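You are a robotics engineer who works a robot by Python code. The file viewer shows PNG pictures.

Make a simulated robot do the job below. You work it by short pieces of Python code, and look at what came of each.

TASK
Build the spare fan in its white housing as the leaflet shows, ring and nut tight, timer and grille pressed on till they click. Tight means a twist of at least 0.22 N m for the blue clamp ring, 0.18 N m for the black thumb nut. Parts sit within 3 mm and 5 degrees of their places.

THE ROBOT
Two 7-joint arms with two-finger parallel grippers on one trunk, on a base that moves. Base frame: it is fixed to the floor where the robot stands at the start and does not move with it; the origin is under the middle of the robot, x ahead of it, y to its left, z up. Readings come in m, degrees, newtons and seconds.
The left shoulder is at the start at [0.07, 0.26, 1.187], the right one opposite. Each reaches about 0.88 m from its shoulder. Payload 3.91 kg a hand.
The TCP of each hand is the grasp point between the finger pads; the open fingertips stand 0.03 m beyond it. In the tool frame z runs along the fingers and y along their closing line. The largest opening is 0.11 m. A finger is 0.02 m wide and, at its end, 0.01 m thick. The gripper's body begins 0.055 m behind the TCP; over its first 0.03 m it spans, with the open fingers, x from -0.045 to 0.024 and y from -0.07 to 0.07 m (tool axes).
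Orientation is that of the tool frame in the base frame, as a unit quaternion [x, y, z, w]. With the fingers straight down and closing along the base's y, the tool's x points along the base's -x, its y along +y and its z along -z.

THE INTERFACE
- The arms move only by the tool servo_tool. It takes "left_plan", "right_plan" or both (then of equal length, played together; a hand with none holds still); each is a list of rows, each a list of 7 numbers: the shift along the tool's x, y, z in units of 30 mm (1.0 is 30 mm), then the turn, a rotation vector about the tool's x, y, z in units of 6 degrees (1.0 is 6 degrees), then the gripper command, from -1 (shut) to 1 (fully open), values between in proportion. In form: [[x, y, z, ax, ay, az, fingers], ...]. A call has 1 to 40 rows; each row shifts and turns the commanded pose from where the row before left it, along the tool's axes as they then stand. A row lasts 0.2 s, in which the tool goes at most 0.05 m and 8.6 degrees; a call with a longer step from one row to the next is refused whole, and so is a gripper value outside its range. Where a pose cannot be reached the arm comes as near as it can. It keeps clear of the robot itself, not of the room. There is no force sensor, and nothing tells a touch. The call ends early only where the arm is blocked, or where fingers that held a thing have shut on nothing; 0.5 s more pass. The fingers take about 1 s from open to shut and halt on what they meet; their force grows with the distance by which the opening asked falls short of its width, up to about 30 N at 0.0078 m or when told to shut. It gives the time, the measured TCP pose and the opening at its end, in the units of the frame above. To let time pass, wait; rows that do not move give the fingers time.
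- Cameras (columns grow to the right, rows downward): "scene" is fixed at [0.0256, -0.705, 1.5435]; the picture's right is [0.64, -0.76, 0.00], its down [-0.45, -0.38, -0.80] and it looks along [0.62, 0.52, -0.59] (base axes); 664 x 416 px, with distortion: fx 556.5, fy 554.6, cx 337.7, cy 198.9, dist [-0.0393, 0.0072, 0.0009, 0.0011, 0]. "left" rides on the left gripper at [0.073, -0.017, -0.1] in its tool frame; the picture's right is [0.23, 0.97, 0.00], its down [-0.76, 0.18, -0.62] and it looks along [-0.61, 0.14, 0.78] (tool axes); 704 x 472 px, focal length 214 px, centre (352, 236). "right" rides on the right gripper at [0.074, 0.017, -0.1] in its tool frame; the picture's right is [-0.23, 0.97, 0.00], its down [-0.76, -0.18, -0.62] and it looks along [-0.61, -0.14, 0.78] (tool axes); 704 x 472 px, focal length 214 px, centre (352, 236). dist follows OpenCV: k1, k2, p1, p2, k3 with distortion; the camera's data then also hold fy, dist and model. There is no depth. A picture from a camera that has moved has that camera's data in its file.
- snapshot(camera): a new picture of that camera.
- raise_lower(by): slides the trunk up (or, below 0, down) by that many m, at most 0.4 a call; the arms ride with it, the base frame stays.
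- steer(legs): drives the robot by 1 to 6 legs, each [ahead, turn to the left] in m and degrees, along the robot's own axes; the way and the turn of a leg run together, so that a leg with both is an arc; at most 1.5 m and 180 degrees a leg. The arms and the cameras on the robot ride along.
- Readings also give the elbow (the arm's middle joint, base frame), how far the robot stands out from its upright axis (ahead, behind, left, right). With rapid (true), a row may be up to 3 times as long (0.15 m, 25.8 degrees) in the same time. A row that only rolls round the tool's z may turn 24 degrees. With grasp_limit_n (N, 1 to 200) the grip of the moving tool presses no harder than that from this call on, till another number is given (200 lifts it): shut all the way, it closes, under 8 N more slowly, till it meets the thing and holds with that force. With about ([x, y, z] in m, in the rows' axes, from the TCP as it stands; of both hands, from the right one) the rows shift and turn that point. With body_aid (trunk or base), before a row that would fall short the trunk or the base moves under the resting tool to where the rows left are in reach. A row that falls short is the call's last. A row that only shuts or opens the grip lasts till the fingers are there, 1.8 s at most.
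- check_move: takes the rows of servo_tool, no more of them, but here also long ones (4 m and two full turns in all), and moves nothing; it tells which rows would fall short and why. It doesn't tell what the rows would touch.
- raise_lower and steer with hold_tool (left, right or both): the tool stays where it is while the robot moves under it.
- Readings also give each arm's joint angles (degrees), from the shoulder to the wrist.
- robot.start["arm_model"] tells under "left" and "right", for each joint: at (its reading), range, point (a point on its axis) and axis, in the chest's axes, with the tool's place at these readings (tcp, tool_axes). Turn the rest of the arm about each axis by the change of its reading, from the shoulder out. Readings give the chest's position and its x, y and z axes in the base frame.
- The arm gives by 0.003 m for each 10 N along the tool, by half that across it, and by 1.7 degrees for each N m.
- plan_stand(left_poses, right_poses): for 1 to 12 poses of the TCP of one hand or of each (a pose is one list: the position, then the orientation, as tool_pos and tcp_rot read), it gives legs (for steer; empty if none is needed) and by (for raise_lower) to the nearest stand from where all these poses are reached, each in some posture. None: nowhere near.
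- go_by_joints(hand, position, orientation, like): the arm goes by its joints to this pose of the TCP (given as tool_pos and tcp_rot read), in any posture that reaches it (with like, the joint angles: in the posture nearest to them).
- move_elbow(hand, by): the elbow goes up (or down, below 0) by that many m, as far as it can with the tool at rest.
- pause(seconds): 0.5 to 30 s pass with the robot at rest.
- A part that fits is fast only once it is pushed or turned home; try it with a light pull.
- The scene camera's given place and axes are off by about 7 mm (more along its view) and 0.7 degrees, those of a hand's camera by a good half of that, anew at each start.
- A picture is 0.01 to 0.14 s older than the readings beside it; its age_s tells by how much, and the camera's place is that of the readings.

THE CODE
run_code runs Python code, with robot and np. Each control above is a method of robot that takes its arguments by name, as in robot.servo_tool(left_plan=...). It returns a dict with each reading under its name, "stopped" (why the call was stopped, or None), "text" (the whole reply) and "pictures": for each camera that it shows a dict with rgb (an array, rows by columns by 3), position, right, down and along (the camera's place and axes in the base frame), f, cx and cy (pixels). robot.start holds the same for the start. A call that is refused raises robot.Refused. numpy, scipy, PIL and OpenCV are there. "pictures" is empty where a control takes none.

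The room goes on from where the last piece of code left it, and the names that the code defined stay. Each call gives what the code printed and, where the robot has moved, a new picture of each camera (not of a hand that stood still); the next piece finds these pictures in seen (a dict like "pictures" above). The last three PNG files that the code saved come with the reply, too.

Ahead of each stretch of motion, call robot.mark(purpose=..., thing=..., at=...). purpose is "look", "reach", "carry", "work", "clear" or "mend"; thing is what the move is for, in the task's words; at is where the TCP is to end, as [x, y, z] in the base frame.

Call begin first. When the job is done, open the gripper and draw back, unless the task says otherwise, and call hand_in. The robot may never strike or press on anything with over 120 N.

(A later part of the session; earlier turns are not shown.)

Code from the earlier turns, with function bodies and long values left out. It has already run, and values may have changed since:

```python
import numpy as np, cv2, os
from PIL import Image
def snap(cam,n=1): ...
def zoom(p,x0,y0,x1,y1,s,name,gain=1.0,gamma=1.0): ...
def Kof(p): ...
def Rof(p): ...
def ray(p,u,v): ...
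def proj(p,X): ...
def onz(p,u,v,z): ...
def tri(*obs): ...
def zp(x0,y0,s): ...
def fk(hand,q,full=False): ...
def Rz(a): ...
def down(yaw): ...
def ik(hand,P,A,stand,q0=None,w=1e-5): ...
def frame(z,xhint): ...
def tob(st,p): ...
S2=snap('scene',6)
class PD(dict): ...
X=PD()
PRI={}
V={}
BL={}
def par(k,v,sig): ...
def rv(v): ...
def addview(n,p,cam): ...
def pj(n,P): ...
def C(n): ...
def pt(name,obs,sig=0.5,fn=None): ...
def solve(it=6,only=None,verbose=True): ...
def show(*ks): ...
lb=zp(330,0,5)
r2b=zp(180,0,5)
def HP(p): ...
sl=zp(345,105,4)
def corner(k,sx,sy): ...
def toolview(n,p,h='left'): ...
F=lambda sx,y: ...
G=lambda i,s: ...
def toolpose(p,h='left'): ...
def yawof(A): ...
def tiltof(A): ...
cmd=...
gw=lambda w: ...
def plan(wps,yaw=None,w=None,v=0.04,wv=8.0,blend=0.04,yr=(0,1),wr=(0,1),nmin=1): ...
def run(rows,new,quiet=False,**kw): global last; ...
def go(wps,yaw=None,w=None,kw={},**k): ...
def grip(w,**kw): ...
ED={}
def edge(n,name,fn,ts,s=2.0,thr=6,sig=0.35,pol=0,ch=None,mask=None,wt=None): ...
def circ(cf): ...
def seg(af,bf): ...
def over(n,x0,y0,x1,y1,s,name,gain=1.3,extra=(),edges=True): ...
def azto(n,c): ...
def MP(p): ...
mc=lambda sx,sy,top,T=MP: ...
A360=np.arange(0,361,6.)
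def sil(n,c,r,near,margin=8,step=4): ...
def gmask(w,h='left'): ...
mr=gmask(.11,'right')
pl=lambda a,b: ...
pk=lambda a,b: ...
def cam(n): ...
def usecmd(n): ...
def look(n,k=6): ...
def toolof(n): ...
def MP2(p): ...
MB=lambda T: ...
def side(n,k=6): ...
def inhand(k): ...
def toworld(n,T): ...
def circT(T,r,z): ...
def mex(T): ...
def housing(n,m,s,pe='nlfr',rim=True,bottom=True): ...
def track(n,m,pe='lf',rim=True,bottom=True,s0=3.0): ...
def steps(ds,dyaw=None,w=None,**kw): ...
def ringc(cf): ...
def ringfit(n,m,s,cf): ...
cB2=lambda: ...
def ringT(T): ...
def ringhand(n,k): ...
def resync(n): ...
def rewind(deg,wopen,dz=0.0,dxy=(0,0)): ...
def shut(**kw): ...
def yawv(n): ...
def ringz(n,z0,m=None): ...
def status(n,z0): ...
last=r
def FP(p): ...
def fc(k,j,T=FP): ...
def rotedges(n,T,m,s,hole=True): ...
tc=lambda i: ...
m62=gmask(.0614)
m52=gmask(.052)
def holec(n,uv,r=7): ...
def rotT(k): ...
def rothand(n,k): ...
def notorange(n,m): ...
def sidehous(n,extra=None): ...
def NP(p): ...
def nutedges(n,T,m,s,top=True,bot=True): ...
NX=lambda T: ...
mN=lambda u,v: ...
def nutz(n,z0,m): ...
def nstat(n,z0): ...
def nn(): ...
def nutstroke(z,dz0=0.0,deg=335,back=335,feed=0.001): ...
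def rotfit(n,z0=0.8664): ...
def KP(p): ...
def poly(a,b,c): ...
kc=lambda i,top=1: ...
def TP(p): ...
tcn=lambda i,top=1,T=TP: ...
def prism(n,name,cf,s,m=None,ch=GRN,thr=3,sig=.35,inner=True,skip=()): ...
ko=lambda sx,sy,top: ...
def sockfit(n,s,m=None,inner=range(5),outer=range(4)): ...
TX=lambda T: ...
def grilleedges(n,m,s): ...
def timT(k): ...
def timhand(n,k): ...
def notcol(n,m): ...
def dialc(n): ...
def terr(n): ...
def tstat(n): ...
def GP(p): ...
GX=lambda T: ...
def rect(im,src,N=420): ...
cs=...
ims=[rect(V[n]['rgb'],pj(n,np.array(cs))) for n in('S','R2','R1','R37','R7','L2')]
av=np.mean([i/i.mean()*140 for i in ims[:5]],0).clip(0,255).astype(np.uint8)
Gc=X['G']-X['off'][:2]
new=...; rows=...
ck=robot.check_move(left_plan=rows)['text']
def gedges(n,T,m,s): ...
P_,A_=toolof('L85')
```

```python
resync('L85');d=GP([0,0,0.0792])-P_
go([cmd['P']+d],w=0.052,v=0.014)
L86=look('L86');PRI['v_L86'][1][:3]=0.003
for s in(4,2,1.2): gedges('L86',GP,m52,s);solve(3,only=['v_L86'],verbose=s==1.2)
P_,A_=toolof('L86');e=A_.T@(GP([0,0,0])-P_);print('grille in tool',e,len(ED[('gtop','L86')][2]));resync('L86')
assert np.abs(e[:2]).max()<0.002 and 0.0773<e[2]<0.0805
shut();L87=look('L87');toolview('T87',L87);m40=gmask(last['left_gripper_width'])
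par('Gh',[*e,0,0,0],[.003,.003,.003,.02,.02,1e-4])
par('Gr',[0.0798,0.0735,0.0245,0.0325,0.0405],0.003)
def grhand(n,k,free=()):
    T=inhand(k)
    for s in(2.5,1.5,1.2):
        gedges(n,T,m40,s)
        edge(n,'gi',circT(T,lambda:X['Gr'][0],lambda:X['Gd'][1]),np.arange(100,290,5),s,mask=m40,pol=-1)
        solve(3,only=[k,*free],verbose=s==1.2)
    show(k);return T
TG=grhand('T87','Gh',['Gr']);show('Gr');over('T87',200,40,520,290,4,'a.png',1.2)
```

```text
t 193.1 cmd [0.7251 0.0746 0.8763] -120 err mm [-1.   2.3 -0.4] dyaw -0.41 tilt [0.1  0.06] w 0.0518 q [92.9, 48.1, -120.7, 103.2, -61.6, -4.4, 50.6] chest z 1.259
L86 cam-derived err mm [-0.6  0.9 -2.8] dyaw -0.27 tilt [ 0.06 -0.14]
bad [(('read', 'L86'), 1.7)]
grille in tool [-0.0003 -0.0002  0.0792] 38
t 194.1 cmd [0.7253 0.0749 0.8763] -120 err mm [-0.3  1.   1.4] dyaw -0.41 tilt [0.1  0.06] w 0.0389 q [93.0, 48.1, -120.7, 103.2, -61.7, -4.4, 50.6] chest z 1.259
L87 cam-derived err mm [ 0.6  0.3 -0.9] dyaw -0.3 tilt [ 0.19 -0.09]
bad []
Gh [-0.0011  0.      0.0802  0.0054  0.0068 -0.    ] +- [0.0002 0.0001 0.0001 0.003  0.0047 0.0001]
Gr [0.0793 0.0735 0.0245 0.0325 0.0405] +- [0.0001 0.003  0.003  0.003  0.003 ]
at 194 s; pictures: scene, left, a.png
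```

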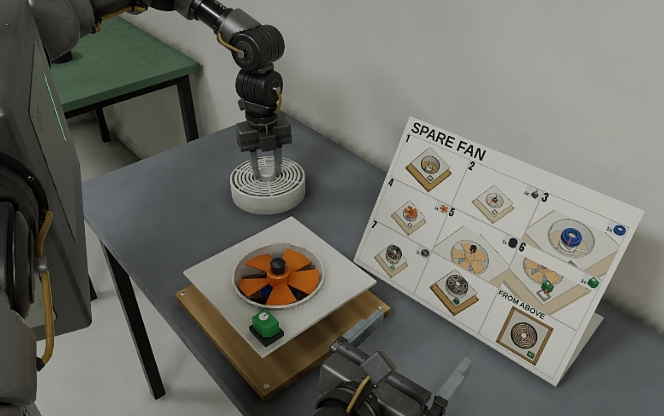

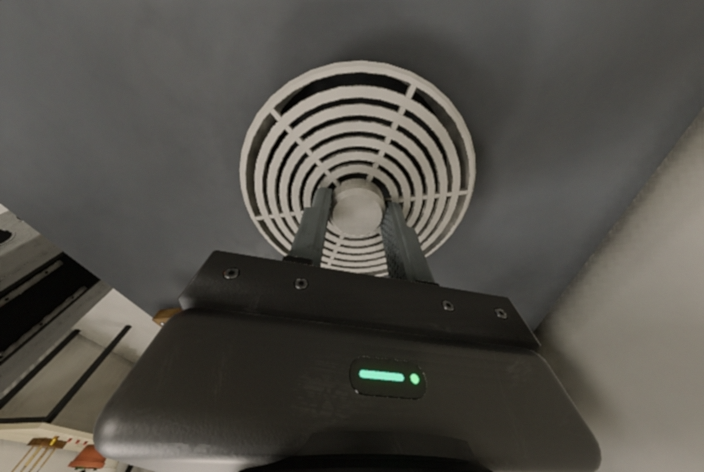

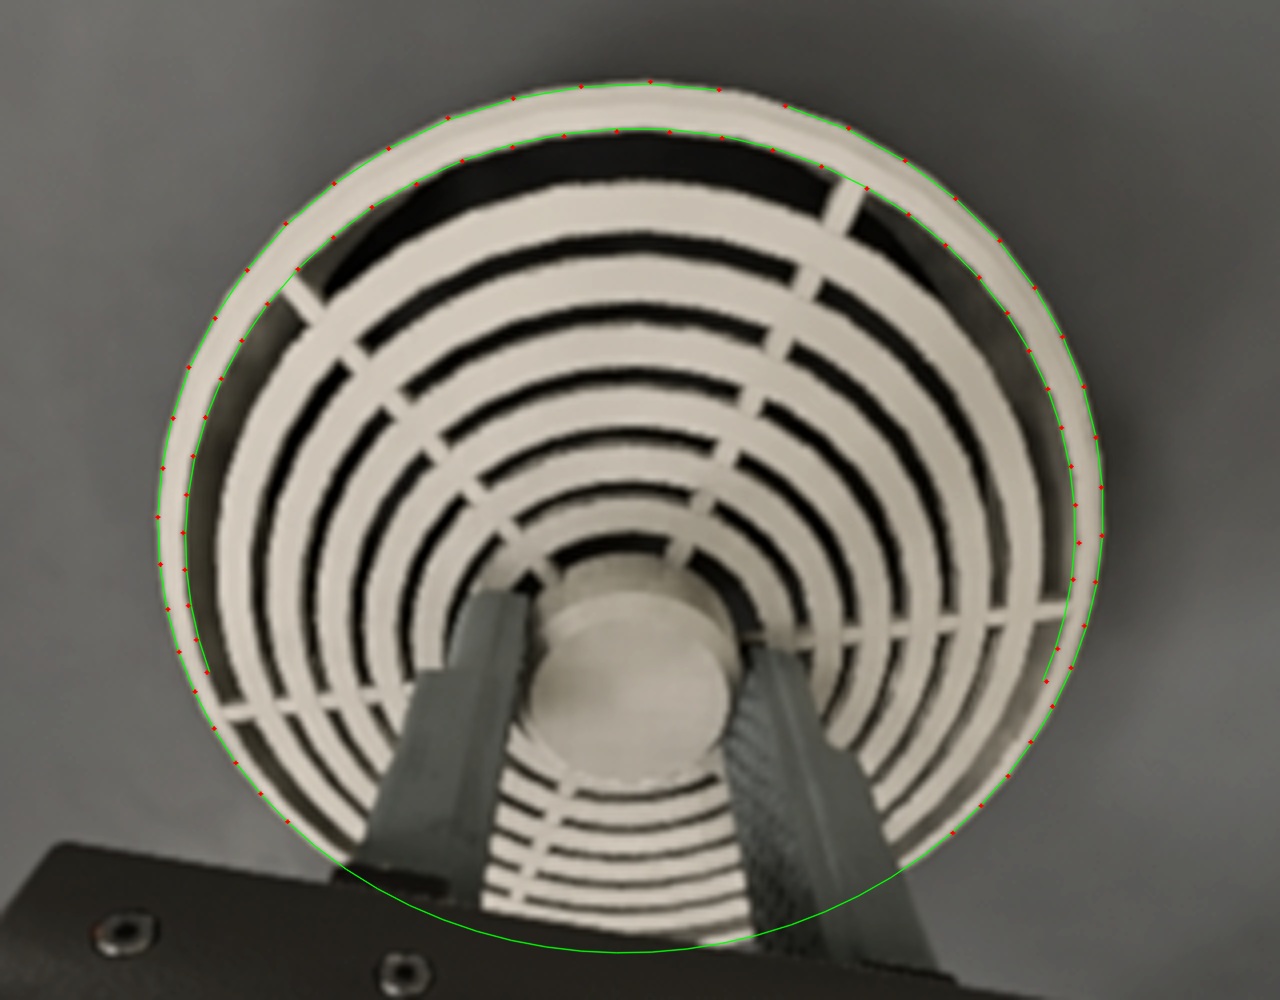

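```python
Hc=X['H'][:2]-X['off'][:2]-(down(-120)@X['Gh'][:3])[:2]
robot.mark(purpose='carry',thing='grille',at=[*Hc,0.955])
p0=cmd['P'].copy()
rows,new=plan([[p0[0]-0.003,p0[1]-0.003,1.0],[*Hc,1.025],[*Hc,0.975]],-120,blend=0.045,v=0.035)
ck=robot.check_move(left_plan=rows)['text'];print(len(rows),ck);assert 'every row' in ck
run(rows,new);GON=False
def gstat(n,sides=True):
    p=look(n);toolview('T'+n,p);k='Gh'+n;par(k,X['Gh'],[.003,.003,.003,.03,.03,1e-4]);X[k][:]=X[GK[0]];GK[0]=k;T=grhand('T'+n,k)
    hull=cv2.convexHull(pj('T'+n,np.vstack([circT(T,lambda:.088,z)(A360) for z in(lambda:0,lambda:.045)])).astype(np.float32))
    m0=notcol(n,gmask(p['w']));m=lambda u,v:m0(u,v) and cv2.pointPolygonTest(hull,(float(u),float(v)),False)<0
    track(n,m,'nlfr',rim=False,bottom=False,s0=5);W=toworld(n,T)
    def rep(): 
        e=W([0,0,0])-np.r_[X['H'][:2],X['plate'][2]];print('grille - seat mm',(e*1e3).round(2),'tilt',np.degrees((W([0,0,1])-W([0,0,0]))[:2]).round(2),'dev',(X['v_'+n][:3]*1e3).round(2));return e
    e=rep()
    if sides:
        side(n[1:]);S_,R_='S'+n[1:],'R'+n[1:];X['v_'+R_][:]=X['v_R37'];PRI['v_'+R_][1][:3]=0.003
        for v in(S_,R_):
            hl=cv2.convexHull(pj(v,np.vstack([circT(W,lambda:.09,z)(A360) for z in(lambda:-.003,lambda:.05)])).astype(np.float32));mv0=notcol(v,mr if v==R_ else None)
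            mv=lambda u,w,hl=hl,mv0=mv0:mv0(u,w) and cv2.pointPolygonTest(hl,(float(u),float(w)),False)<0
            if v==R_:
                for s in(3,1.5): housing(v,mv,s,'lf',rim=False,bottom=False);solve(3,only=['v_'+v],verbose=False)
        for s in(2,1.2):
            c=W([0,0,0]);edge(S_,'gbot',circT(W,lambda:X['Gd'][0],lambda:0),sil(S_,c,.084,True),s,mask=notcol(S_,None),thr=3)
    return e,W
GK=['Gh']
e,W=gstat('L88')
GO=lambda T:[circT(T,lambda:X['Gd'][0],z)(A360) for z in(lambda:0,lambda:X['Gd'][1])]
over('L88',140,0,660,290,3,'a.png',1.2);over('S88',220,195,340,340,8,'b.png',1.2,extra=GO(W),edges=False);zoom(V['R88'],60,190,230,350,6,'c.png',1.4)
```

```text
17 every row is in reach
t 198.2 cmd [ 0.4914 -0.1951  0.975 ] -120 err mm [-2.3 -0.2 -0.4] dyaw -0.41 tilt [0.1  0.06] w 0.0389 q [102.7, 0.5, -109.2, 115.3, -67.6, 3.4, 110.5] chest z 1.2573
L88 cam-derived err mm [-0.9 -1.1 -1.1] dyaw -0.21 tilt [ 0.03 -0.15]
bad []
GhL88 [-0.0008  0.0002  0.0799 -0.0012  0.0153  0.    ] +- [0.0003 0.0001 0.0002 0.0042 0.0074 0.0001]
L88 tool [ 0.49   -0.195   0.9742] dev mm [-0.59 -0.4  -1.38] +- [0.35 0.25 0.12]
grille - seat mm [-0.35 -0.55 18.88] tilt [-0.56 -0.53] dev [-0.59 -0.4  -1.38]
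at 198 s; pictures: scene, left, a.png, b.png, c.png
```

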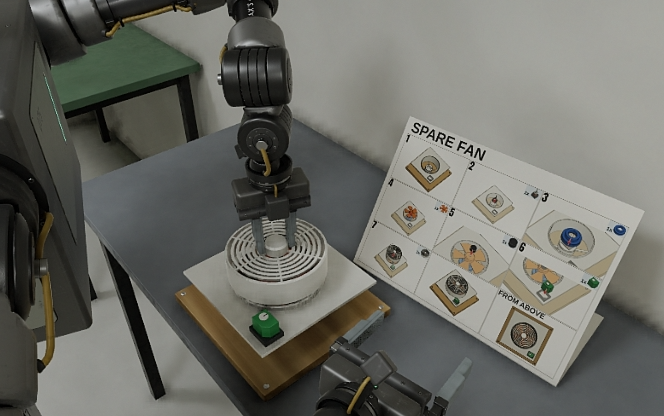

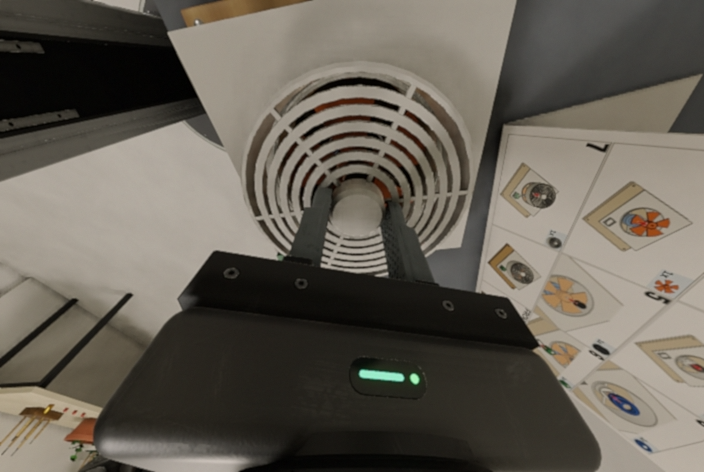

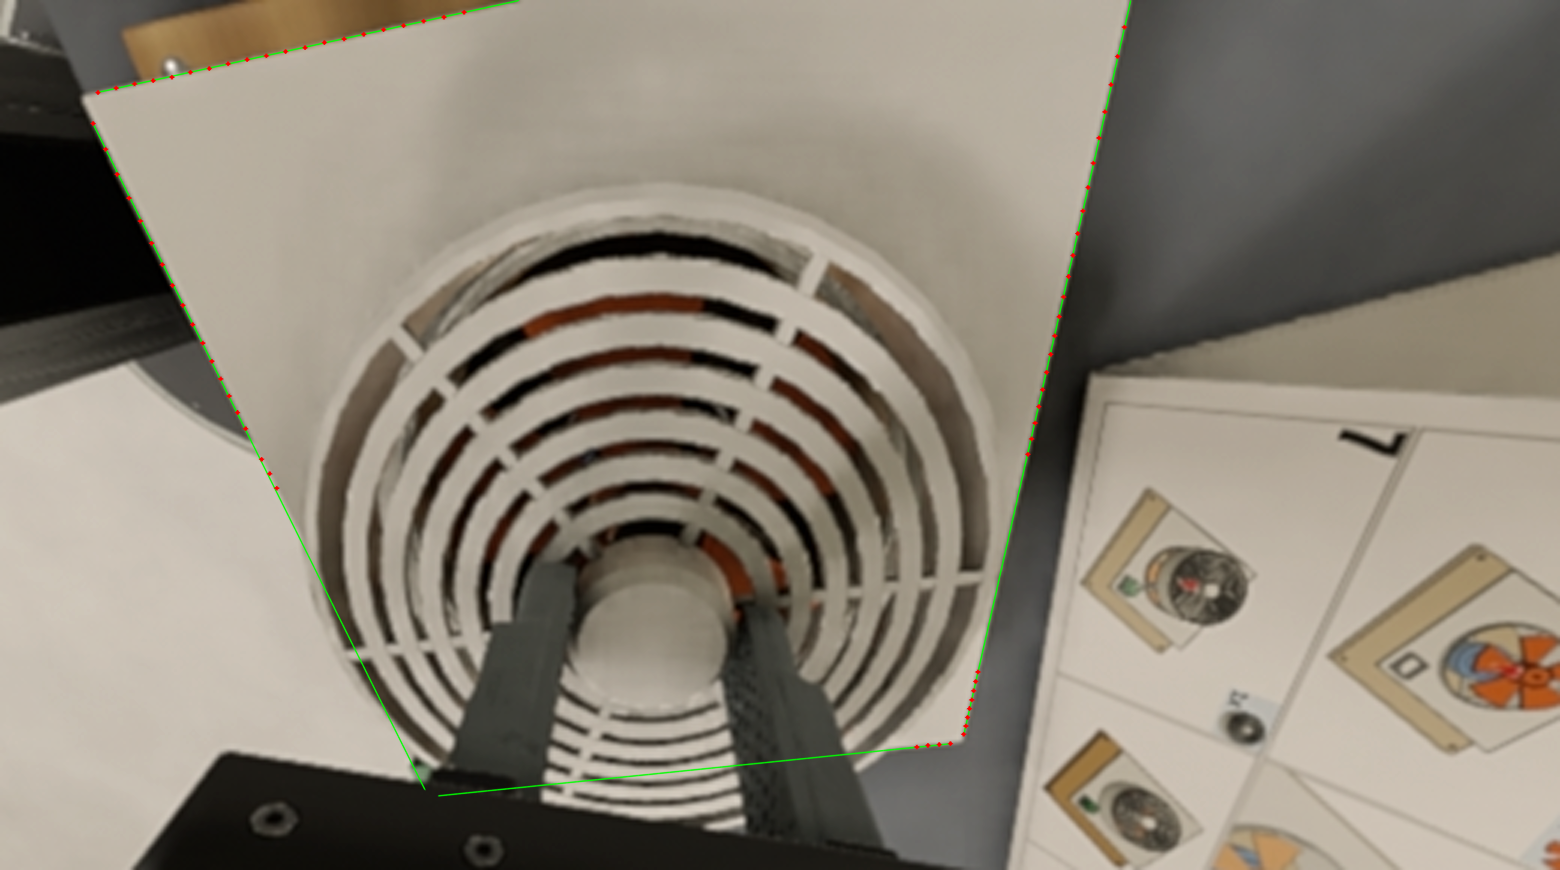

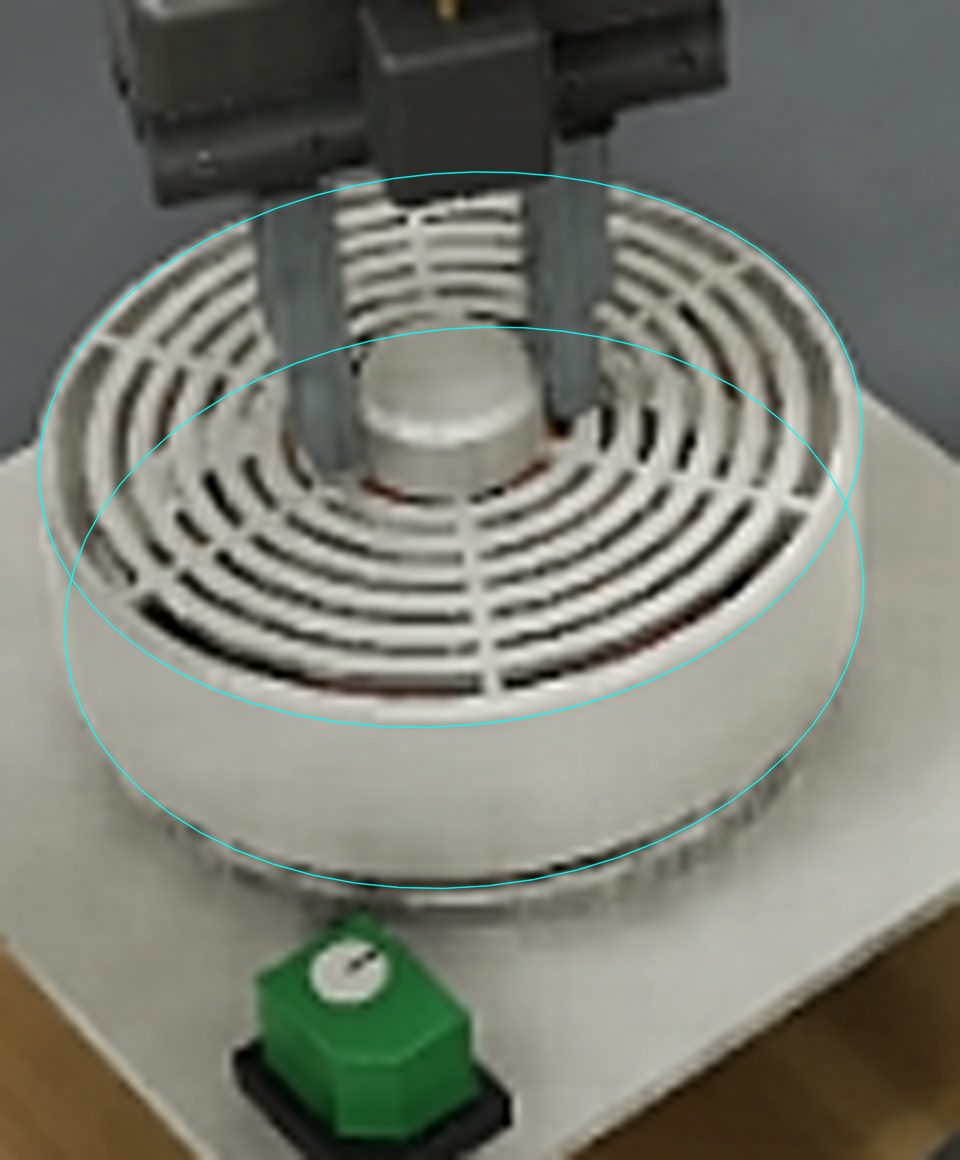

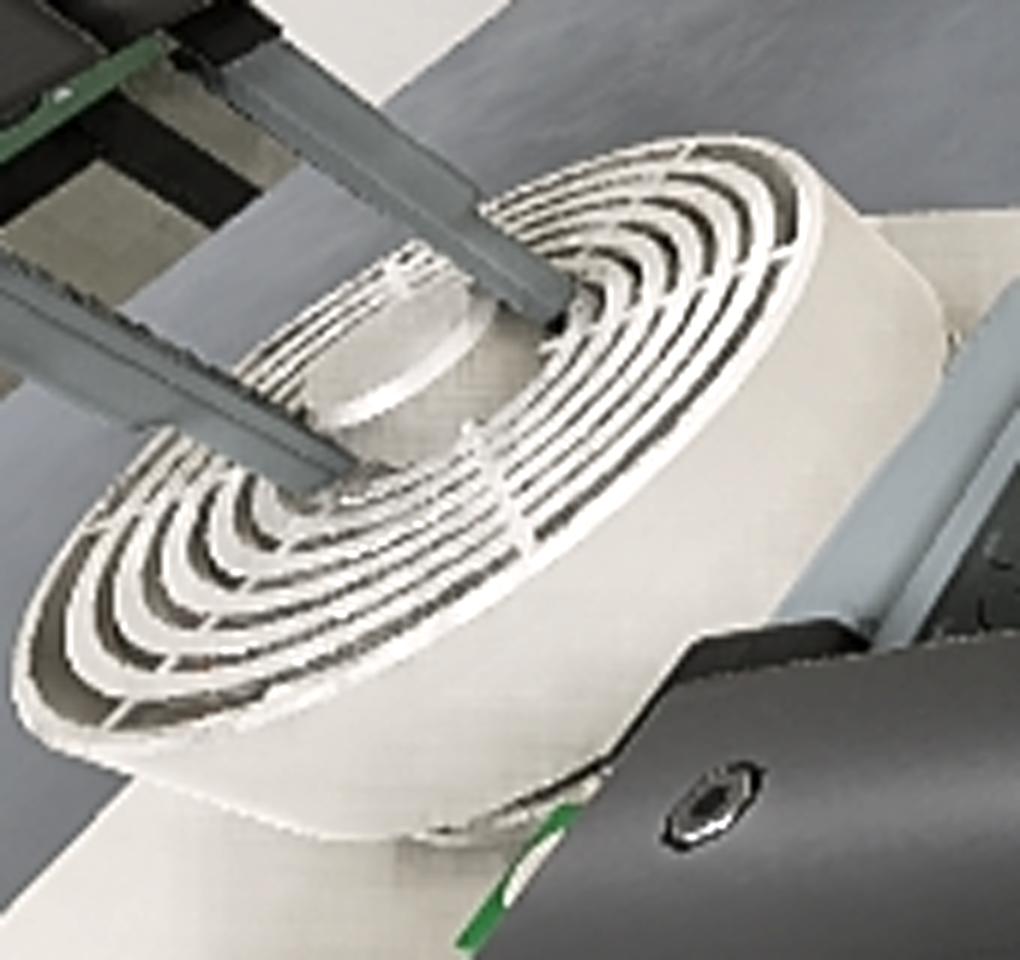

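```python
resync('L88')
steps([[0.0003,0.0004,-0.002],[0.0002,0.0003,-0.003],[0,0,-0.003],[0,0,-0.001]])
e,W=gstat('L89',False);resync('L89')
assert np.abs(e[:2]).max()<0.0015
steps([[-e[0]*.6,-e[1]*.6,-0.0004],[0,0,-0.0012],[0,0,-0.0017],[0,0,-0.0017]])
e,W=gstat('L90')
over('S90',220,195,340,340,7,'a.png',1.2,extra=GO(W),edges=False);zoom(V['R90'],60,190,230,350,6,'b.png',1.4)
```

```text
t 199.3 cmd [ 0.4913 -0.1948  0.9646] -120 err mm [-1.6  1.3  3. ] dyaw -0.41 tilt [0.1  0.06] w 0.0389 q [101.7, 0.5, -109.8, 115.0, -67.4, 2.4, 110.1] chest z 1.2573
L89 cam-derived err mm [-0.9  0.   1. ] dyaw -0.26 tilt [ 0.06 -0.19]
bad []
GhL89 [-0.0007 -0.0003  0.0804  0.0126  0.0175  0.    ] +- [0.0003 0.0001 0.0002 0.0032 0.006  0.0001]
L89 tool [ 0.4904 -0.1935  0.9663] dev mm [-0.1   0.84  1.08] +- [0.34 0.24 0.12]
grille - seat mm [-0.29  1.29 10.47] tilt [ 0.03 -1.  ] dev [-0.1   0.84  1.08]
t 200.6 cmd [ 0.4914 -0.1947  0.9607] -120 err mm [-1.6  1.3  1. ] dyaw -0.41 tilt [0.1  0.06] w 0.0389 q [101.0, 0.3, -110.3, 114.6, -67.2, 1.7, 109.9] chest z 1.2573
L90 cam-derived err mm [-1.5  0.3 -0.6] dyaw -0.22 tilt [ 0.12 -0.15]
bad []
GhL90 [-0.0007 -0.0003  0.0803  0.0144  0.0167  0.    ] +- [0.0002 0.0001 0.0002 0.0032 0.0052 0.0001]
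L90 tool [ 0.4903 -0.194   0.9606] dev mm [-0.23  0.28 -0.79] +- [0.34 0.24 0.12]
grille - seat mm [-0.35  0.76  4.87] tilt [ 0.08 -1.03] dev [-0.23  0.28 -0.79]
at 201 s; pictures: scene, left, a.png, b.png
```

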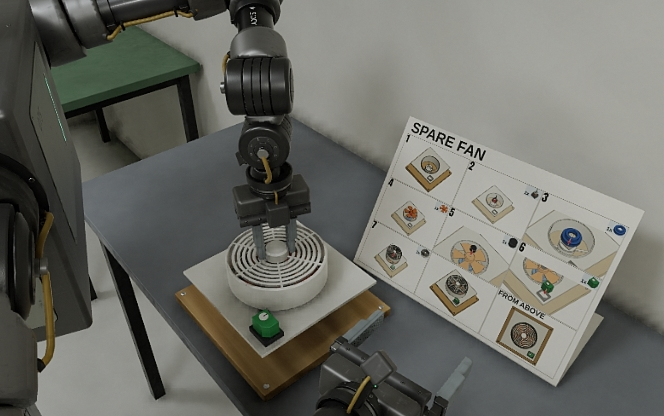

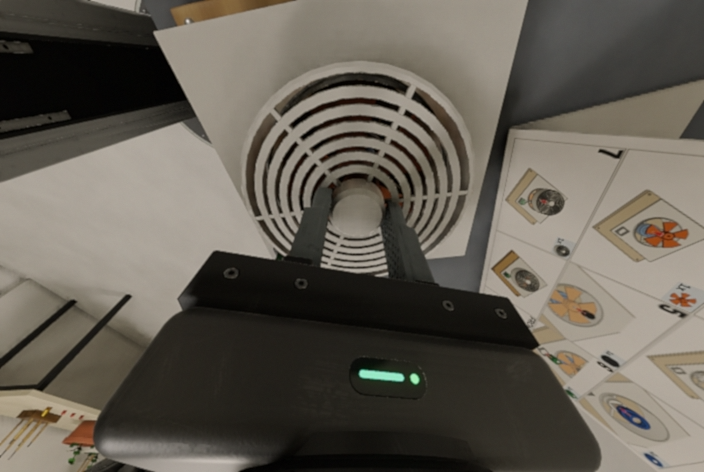

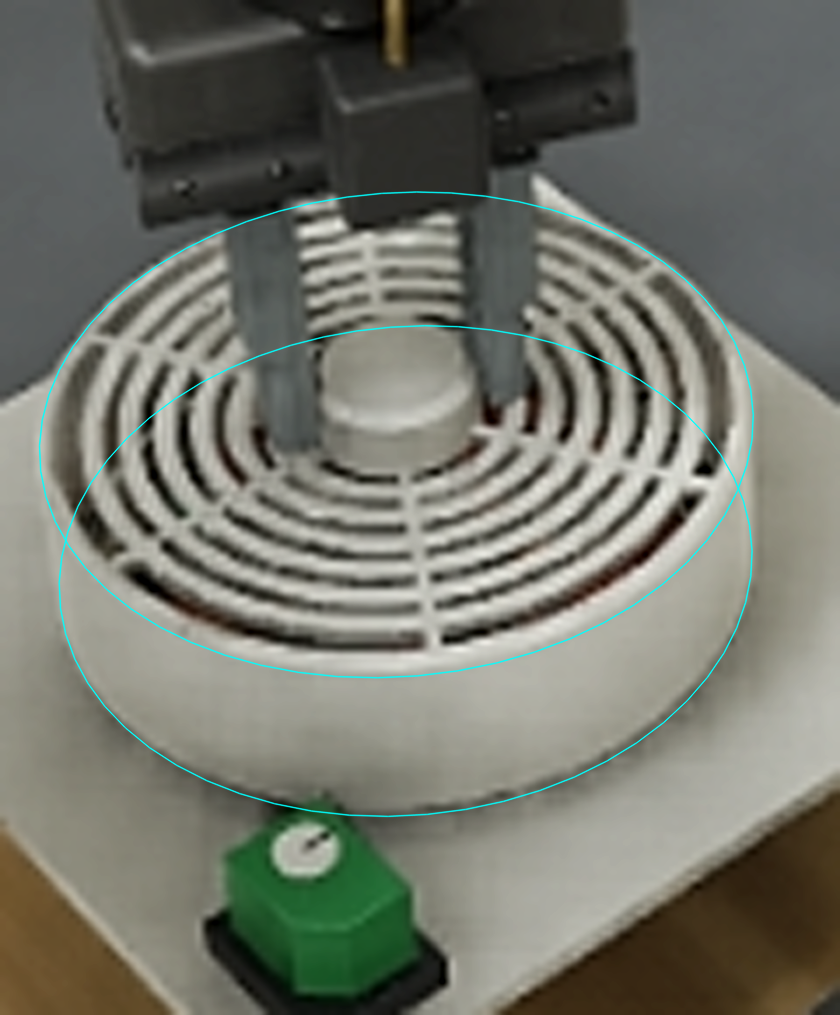

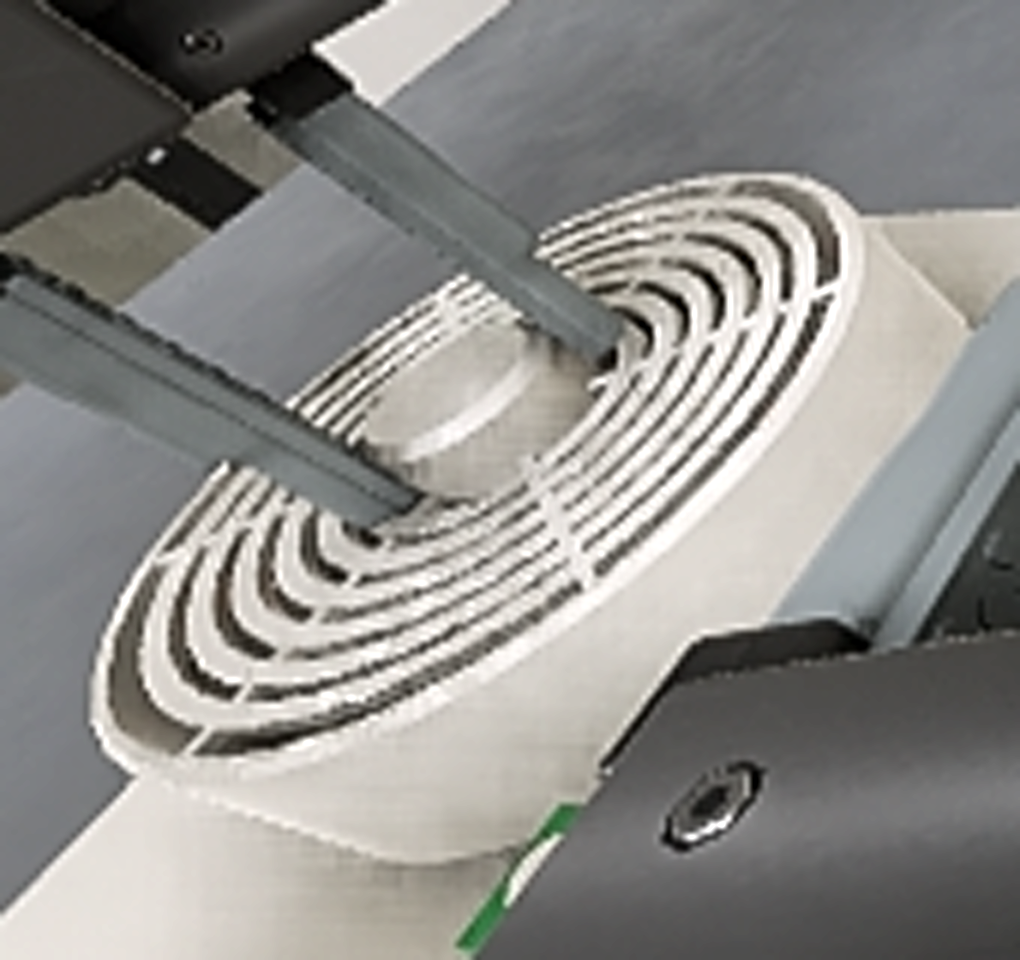

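```python
robot.mark(purpose='work',thing='grille',at=[*cmd['P'][:2],0.955])
steps([[0.0001,-0.0002,-0.001],[0,-0.0001,-0.002]]+[[0,0,-0.002]]*3+[[0,0,-0.0015]])
e,W=gstat('L91',False)
```

```text
t 202.0 cmd [ 0.4915 -0.195   0.9502] -120 err mm [-1.8  0.4  5.1] dyaw -0.41 tilt [ 0.16 -0.04] w 0.0389 q [100.2, 0.1, -110.7, 114.0, -67.1, 1.0, 109.4] chest z 1.2575
L91 cam-derived err mm [-1.2 -0.6  3.2] dyaw -0.16 tilt [ 0.16 -0.1 ]
bad []
GhL91 [-0.0009 -0.0002  0.0805  0.0125  0.0131 -0.    ] +- [0.0002 0.0001 0.0002 0.0035 0.0052 0.0001]
L91 tool [ 0.4905 -0.1948  0.9545] dev mm [-0.17 -0.18  3.65] +- [0.33 0.24 0.14]
grille - seat mm [-0.13 -0.1  -1.48] tilt [ 0.06 -0.84] dev [-0.17 -0.18  3.65]
at 202 s; pictures: scene, left
```

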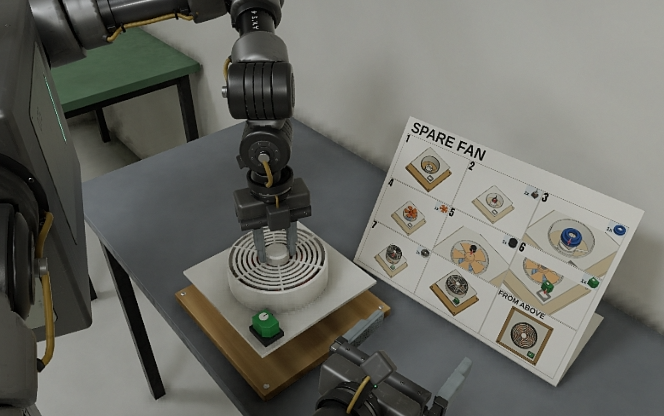

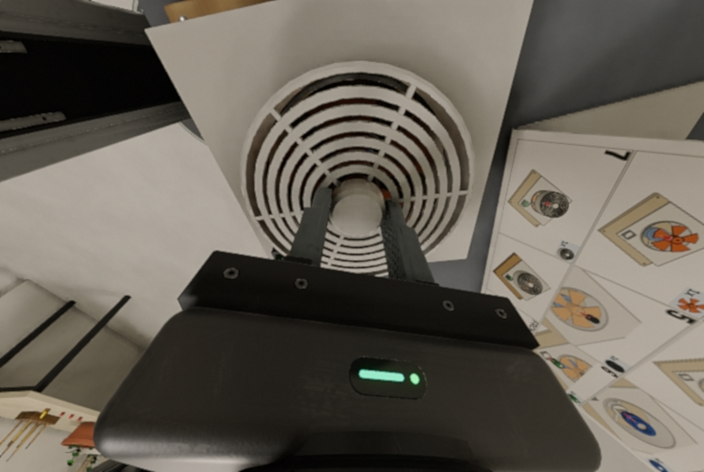

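```python
steps([[0,0,-0.002]]*3)
e,W=gstat('L92',False)
up=X['v_L92'][2]+0.002
steps([[0,0,up*f] for f in(.25,.25,.25,.15,.1)])
e,W=gstat('L93')
over('S93',220,205,340,350,7,'a.png',1.2,edges=False);zoom(V['R93'],60,190,230,350,6,'b.png',1.4)
```

```text
t 202.8 cmd [ 0.4915 -0.195   0.9442] -120 err mm [-1.8  0.4 11.1] dyaw -0.41 tilt [ 0.16 -0.04] w 0.0389 q [100.0, 0.1, -110.7, 113.7, -67.2, 1.1, 109.1] chest z 1.2562
L92 cam-derived err mm [-1.1 -0.6  9.2] dyaw -0.16 tilt [ 0.18 -0.11]
bad []
GhL92 [-0.001  -0.0001  0.0806  0.0093  0.0098 -0.    ] +- [0.0002 0.0001 0.0002 0.0036 0.0053 0.0001]
L92 tool [ 0.491  -0.1931  0.9453] dev mm [0.26 1.35 0.6 ] +- [0.77 0.44 1.22]
grille - seat mm [  0.52   1.51 -10.72] tilt [-0.02 -0.68] dev [0.26 1.35 0.6 ]
t 203.9 cmd [ 0.4915 -0.195   0.9468] -120 err mm [-1.8  0.4  8.5] dyaw -0.41 tilt [ 0.16 -0.04] w 0.0389 q [100.1, 0.2, -110.7, 113.7, -67.2, 1.1, 109.2] chest z 1.2559
L93 cam-derived err mm [-1.1 -0.6  6.6] dyaw -0.16 tilt [ 0.18 -0.11]
bad []
GhL93 [-0.0009 -0.0002  0.0807  0.0115  0.0132 -0.    ] +- [0.0002 0.0001 0.0002 0.0032 0.0058 0.0001]
L93 tool [ 0.4904 -0.1948  0.9545] dev mm [-0.17 -0.17  7.04] +- [0.33 0.24 0.14]
grille - seat mm [-0.07 -0.14 -1.62] tilt [-0.01 -0.8 ] dev [-0.17 -0.17  7.04]
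at 204 s; pictures: scene, a.png, b.png
```

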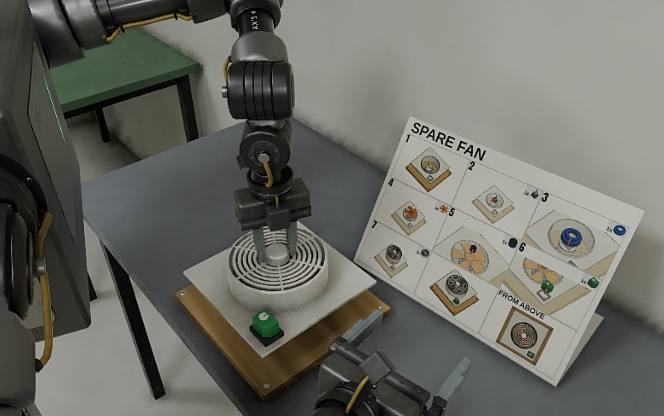

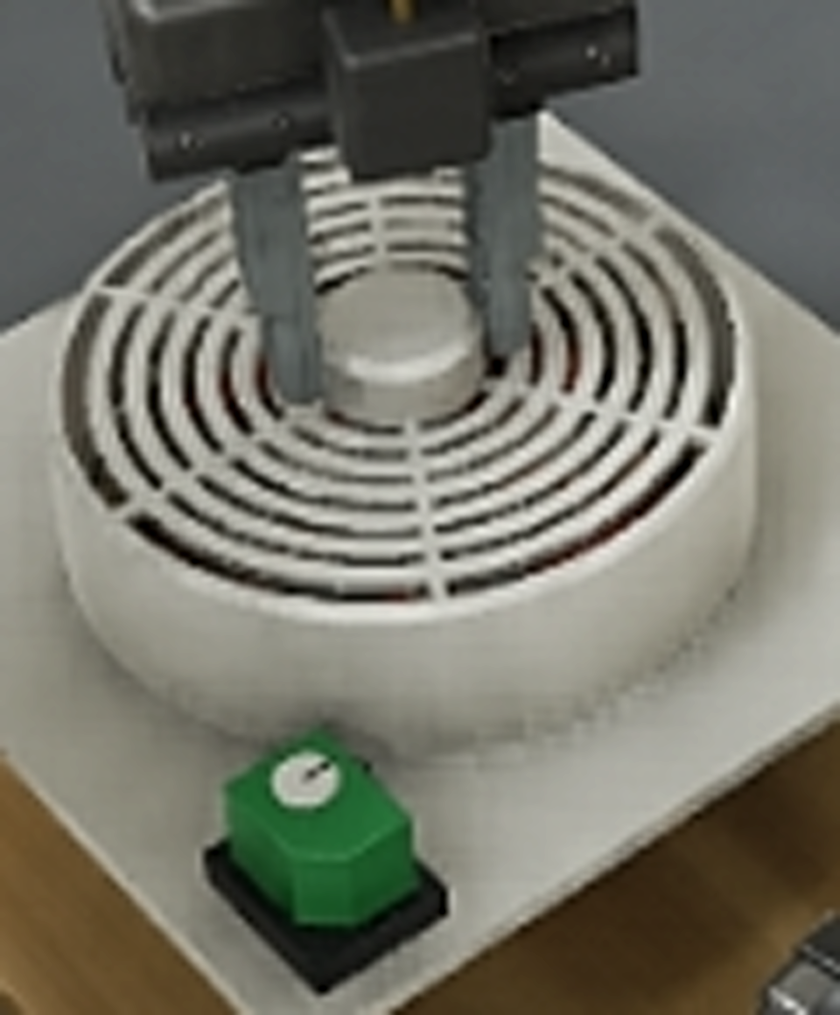

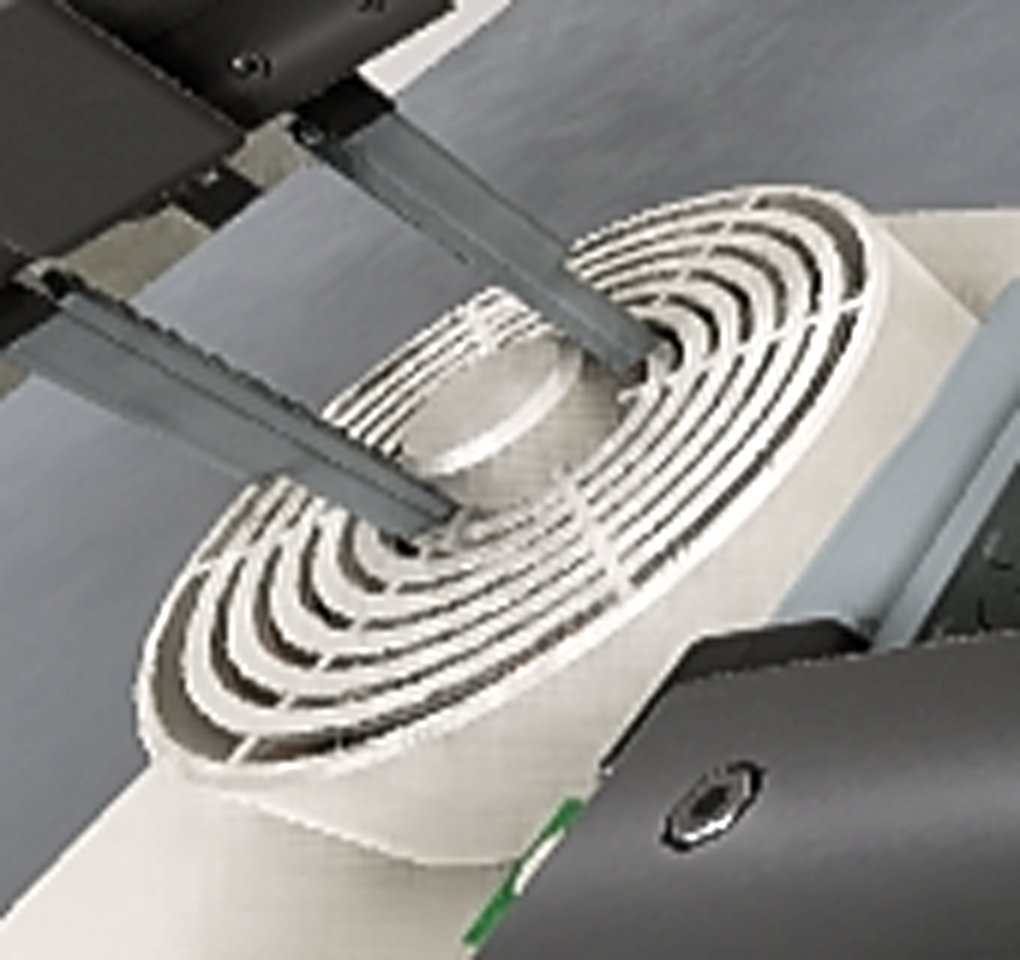

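```python
for b in[b for b in BL if b[1]=='L92']: del BL[b]
steps([[0,0,0.009*f] for f in(.25,.25,.25,.15,.1)])
e,W=gstat('L94',False)
```

```text
t 205.0 cmd [ 0.4915 -0.195   0.9558] -120 err mm [-1.8  0.4 -0.5] dyaw -0.41 tilt [ 0.16 -0.04] w 0.0389 q [100.4, -0.1, -111.5, 114.0, -66.3, 0.9, 109.5] chest z 1.2585
L94 cam-derived err mm [-1.1 -0.6 -2.4] dyaw -0.16 tilt [ 0.18 -0.11]
bad []
GhL94 [-0.0009 -0.0002  0.0805  0.0115  0.0118 -0.    ] +- [0.0002 0.0001 0.0002 0.0033 0.0056 0.0001]
L94 tool [ 0.4905 -0.1948  0.9545] dev mm [-0.18 -0.2  -1.94] +- [0.33 0.24 0.14]
grille - seat mm [-0.11 -0.2  -1.41] tilt [ 0.03 -0.74] dev [-0.18 -0.2  -1.94]
at 205 s; pictures: scene
```

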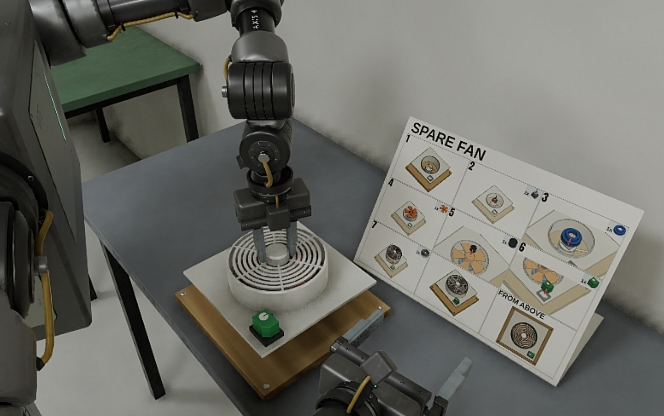

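```python
robot.mark(purpose='clear',thing='grille',at=[0.64,0.0,1.06])
grip(0.06)
rows,new=plan([[*cmd['P'][:2],1.04],[0.64,0.0,1.06]],-120,0.11,blend=0.05,wr=(0.1,0.7))
ck=robot.check_move(left_plan=rows)['text'];print(len(rows),ck);assert 'every row' in ck
run(rows,new)
side('95');L95=look('L95')
GF=lambda p:np.array(p,float)+np.r_[X['H'][:2],X['plate'][2]];TFin=lambda p:KP(np.array(p,float)+[0,0,X['plate'][2]])
over('S95',175,205,395,405,5,'a.png',1.2,extra=GO(GF)+TX(TFin)[1:],edges=False)
a=S2['rgb'].astype(float);b=V['S95']['rgb'].astype(float);b*=np.median(a/np.maximum(b,1))
zoom(np.clip(np.abs(a-b)*3,0,255).astype(np.uint8),0,0,664,416,2,'b.png')
```

```text
t 205.6 cmd [ 0.4915 -0.195   0.9558] -120 err mm [-1.9 -0.3  1.6] dyaw -0.41 tilt [ 0.16 -0.04] w 0.0602 q [100.7, -0.1, -111.3, 114.1, -66.4, 1.1, 109.6] chest z 1.2589
11 every row is in reach
t 208.1 cmd [0.64 0.   1.06] -120 err mm [-1.3 -0.1  1.4] dyaw -0.25 tilt [-0.26 -0.01] w 0.1082 q [119.3, 38.4, -117.4, 125.7, -70.0, 13.7, 81.5] chest z 1.2567
L95 cam-derived err mm [0.3 0.5 0.6] dyaw -0.12 tilt [-0.29  0.03]
at 208 s; pictures: scene, left, a.png, b.png
```

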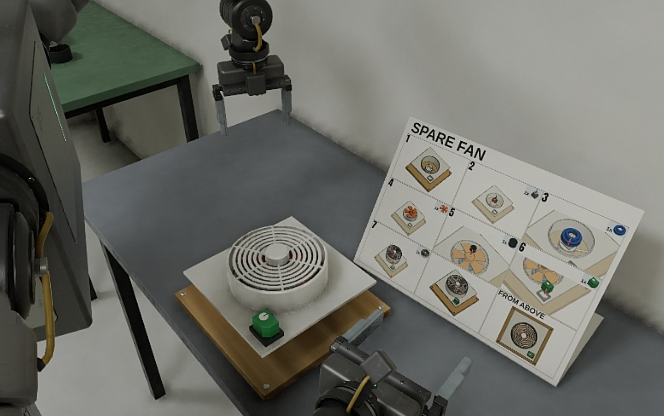

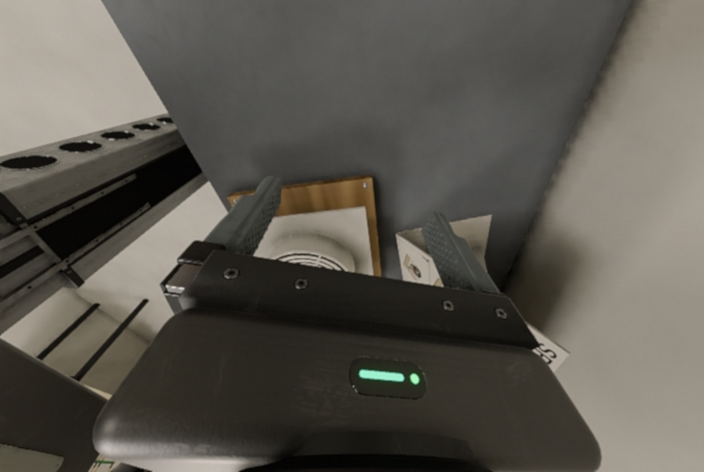

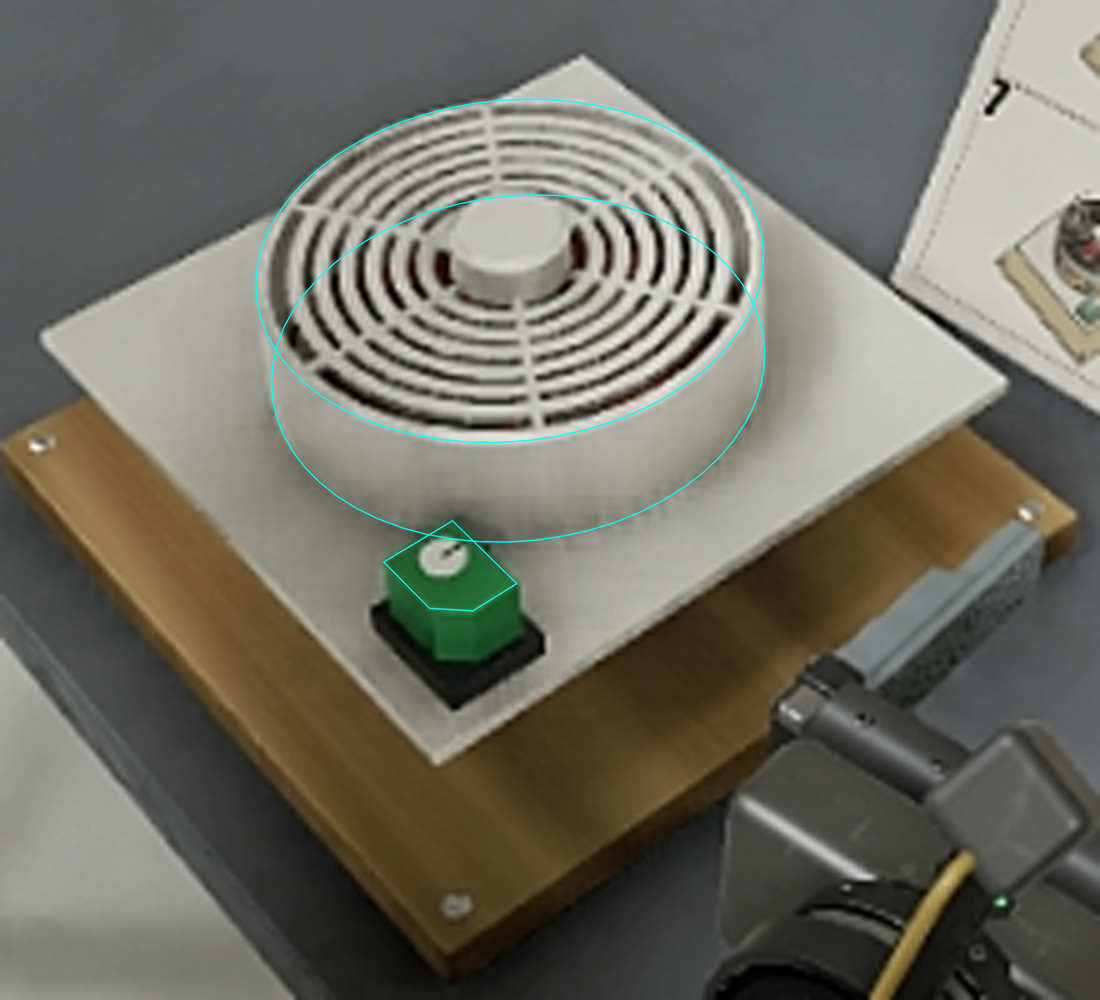

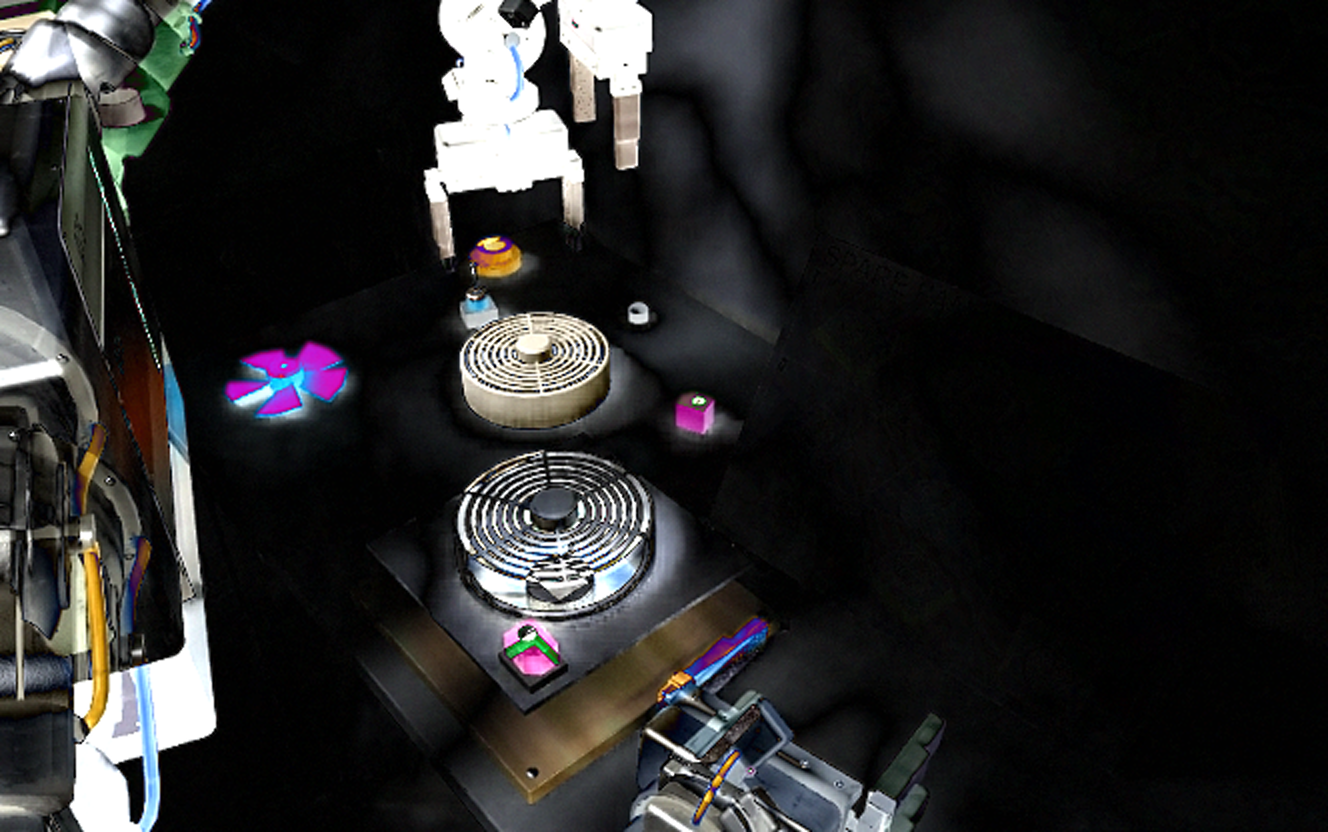

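Request:
hand_in()

```text
Handed in.
```

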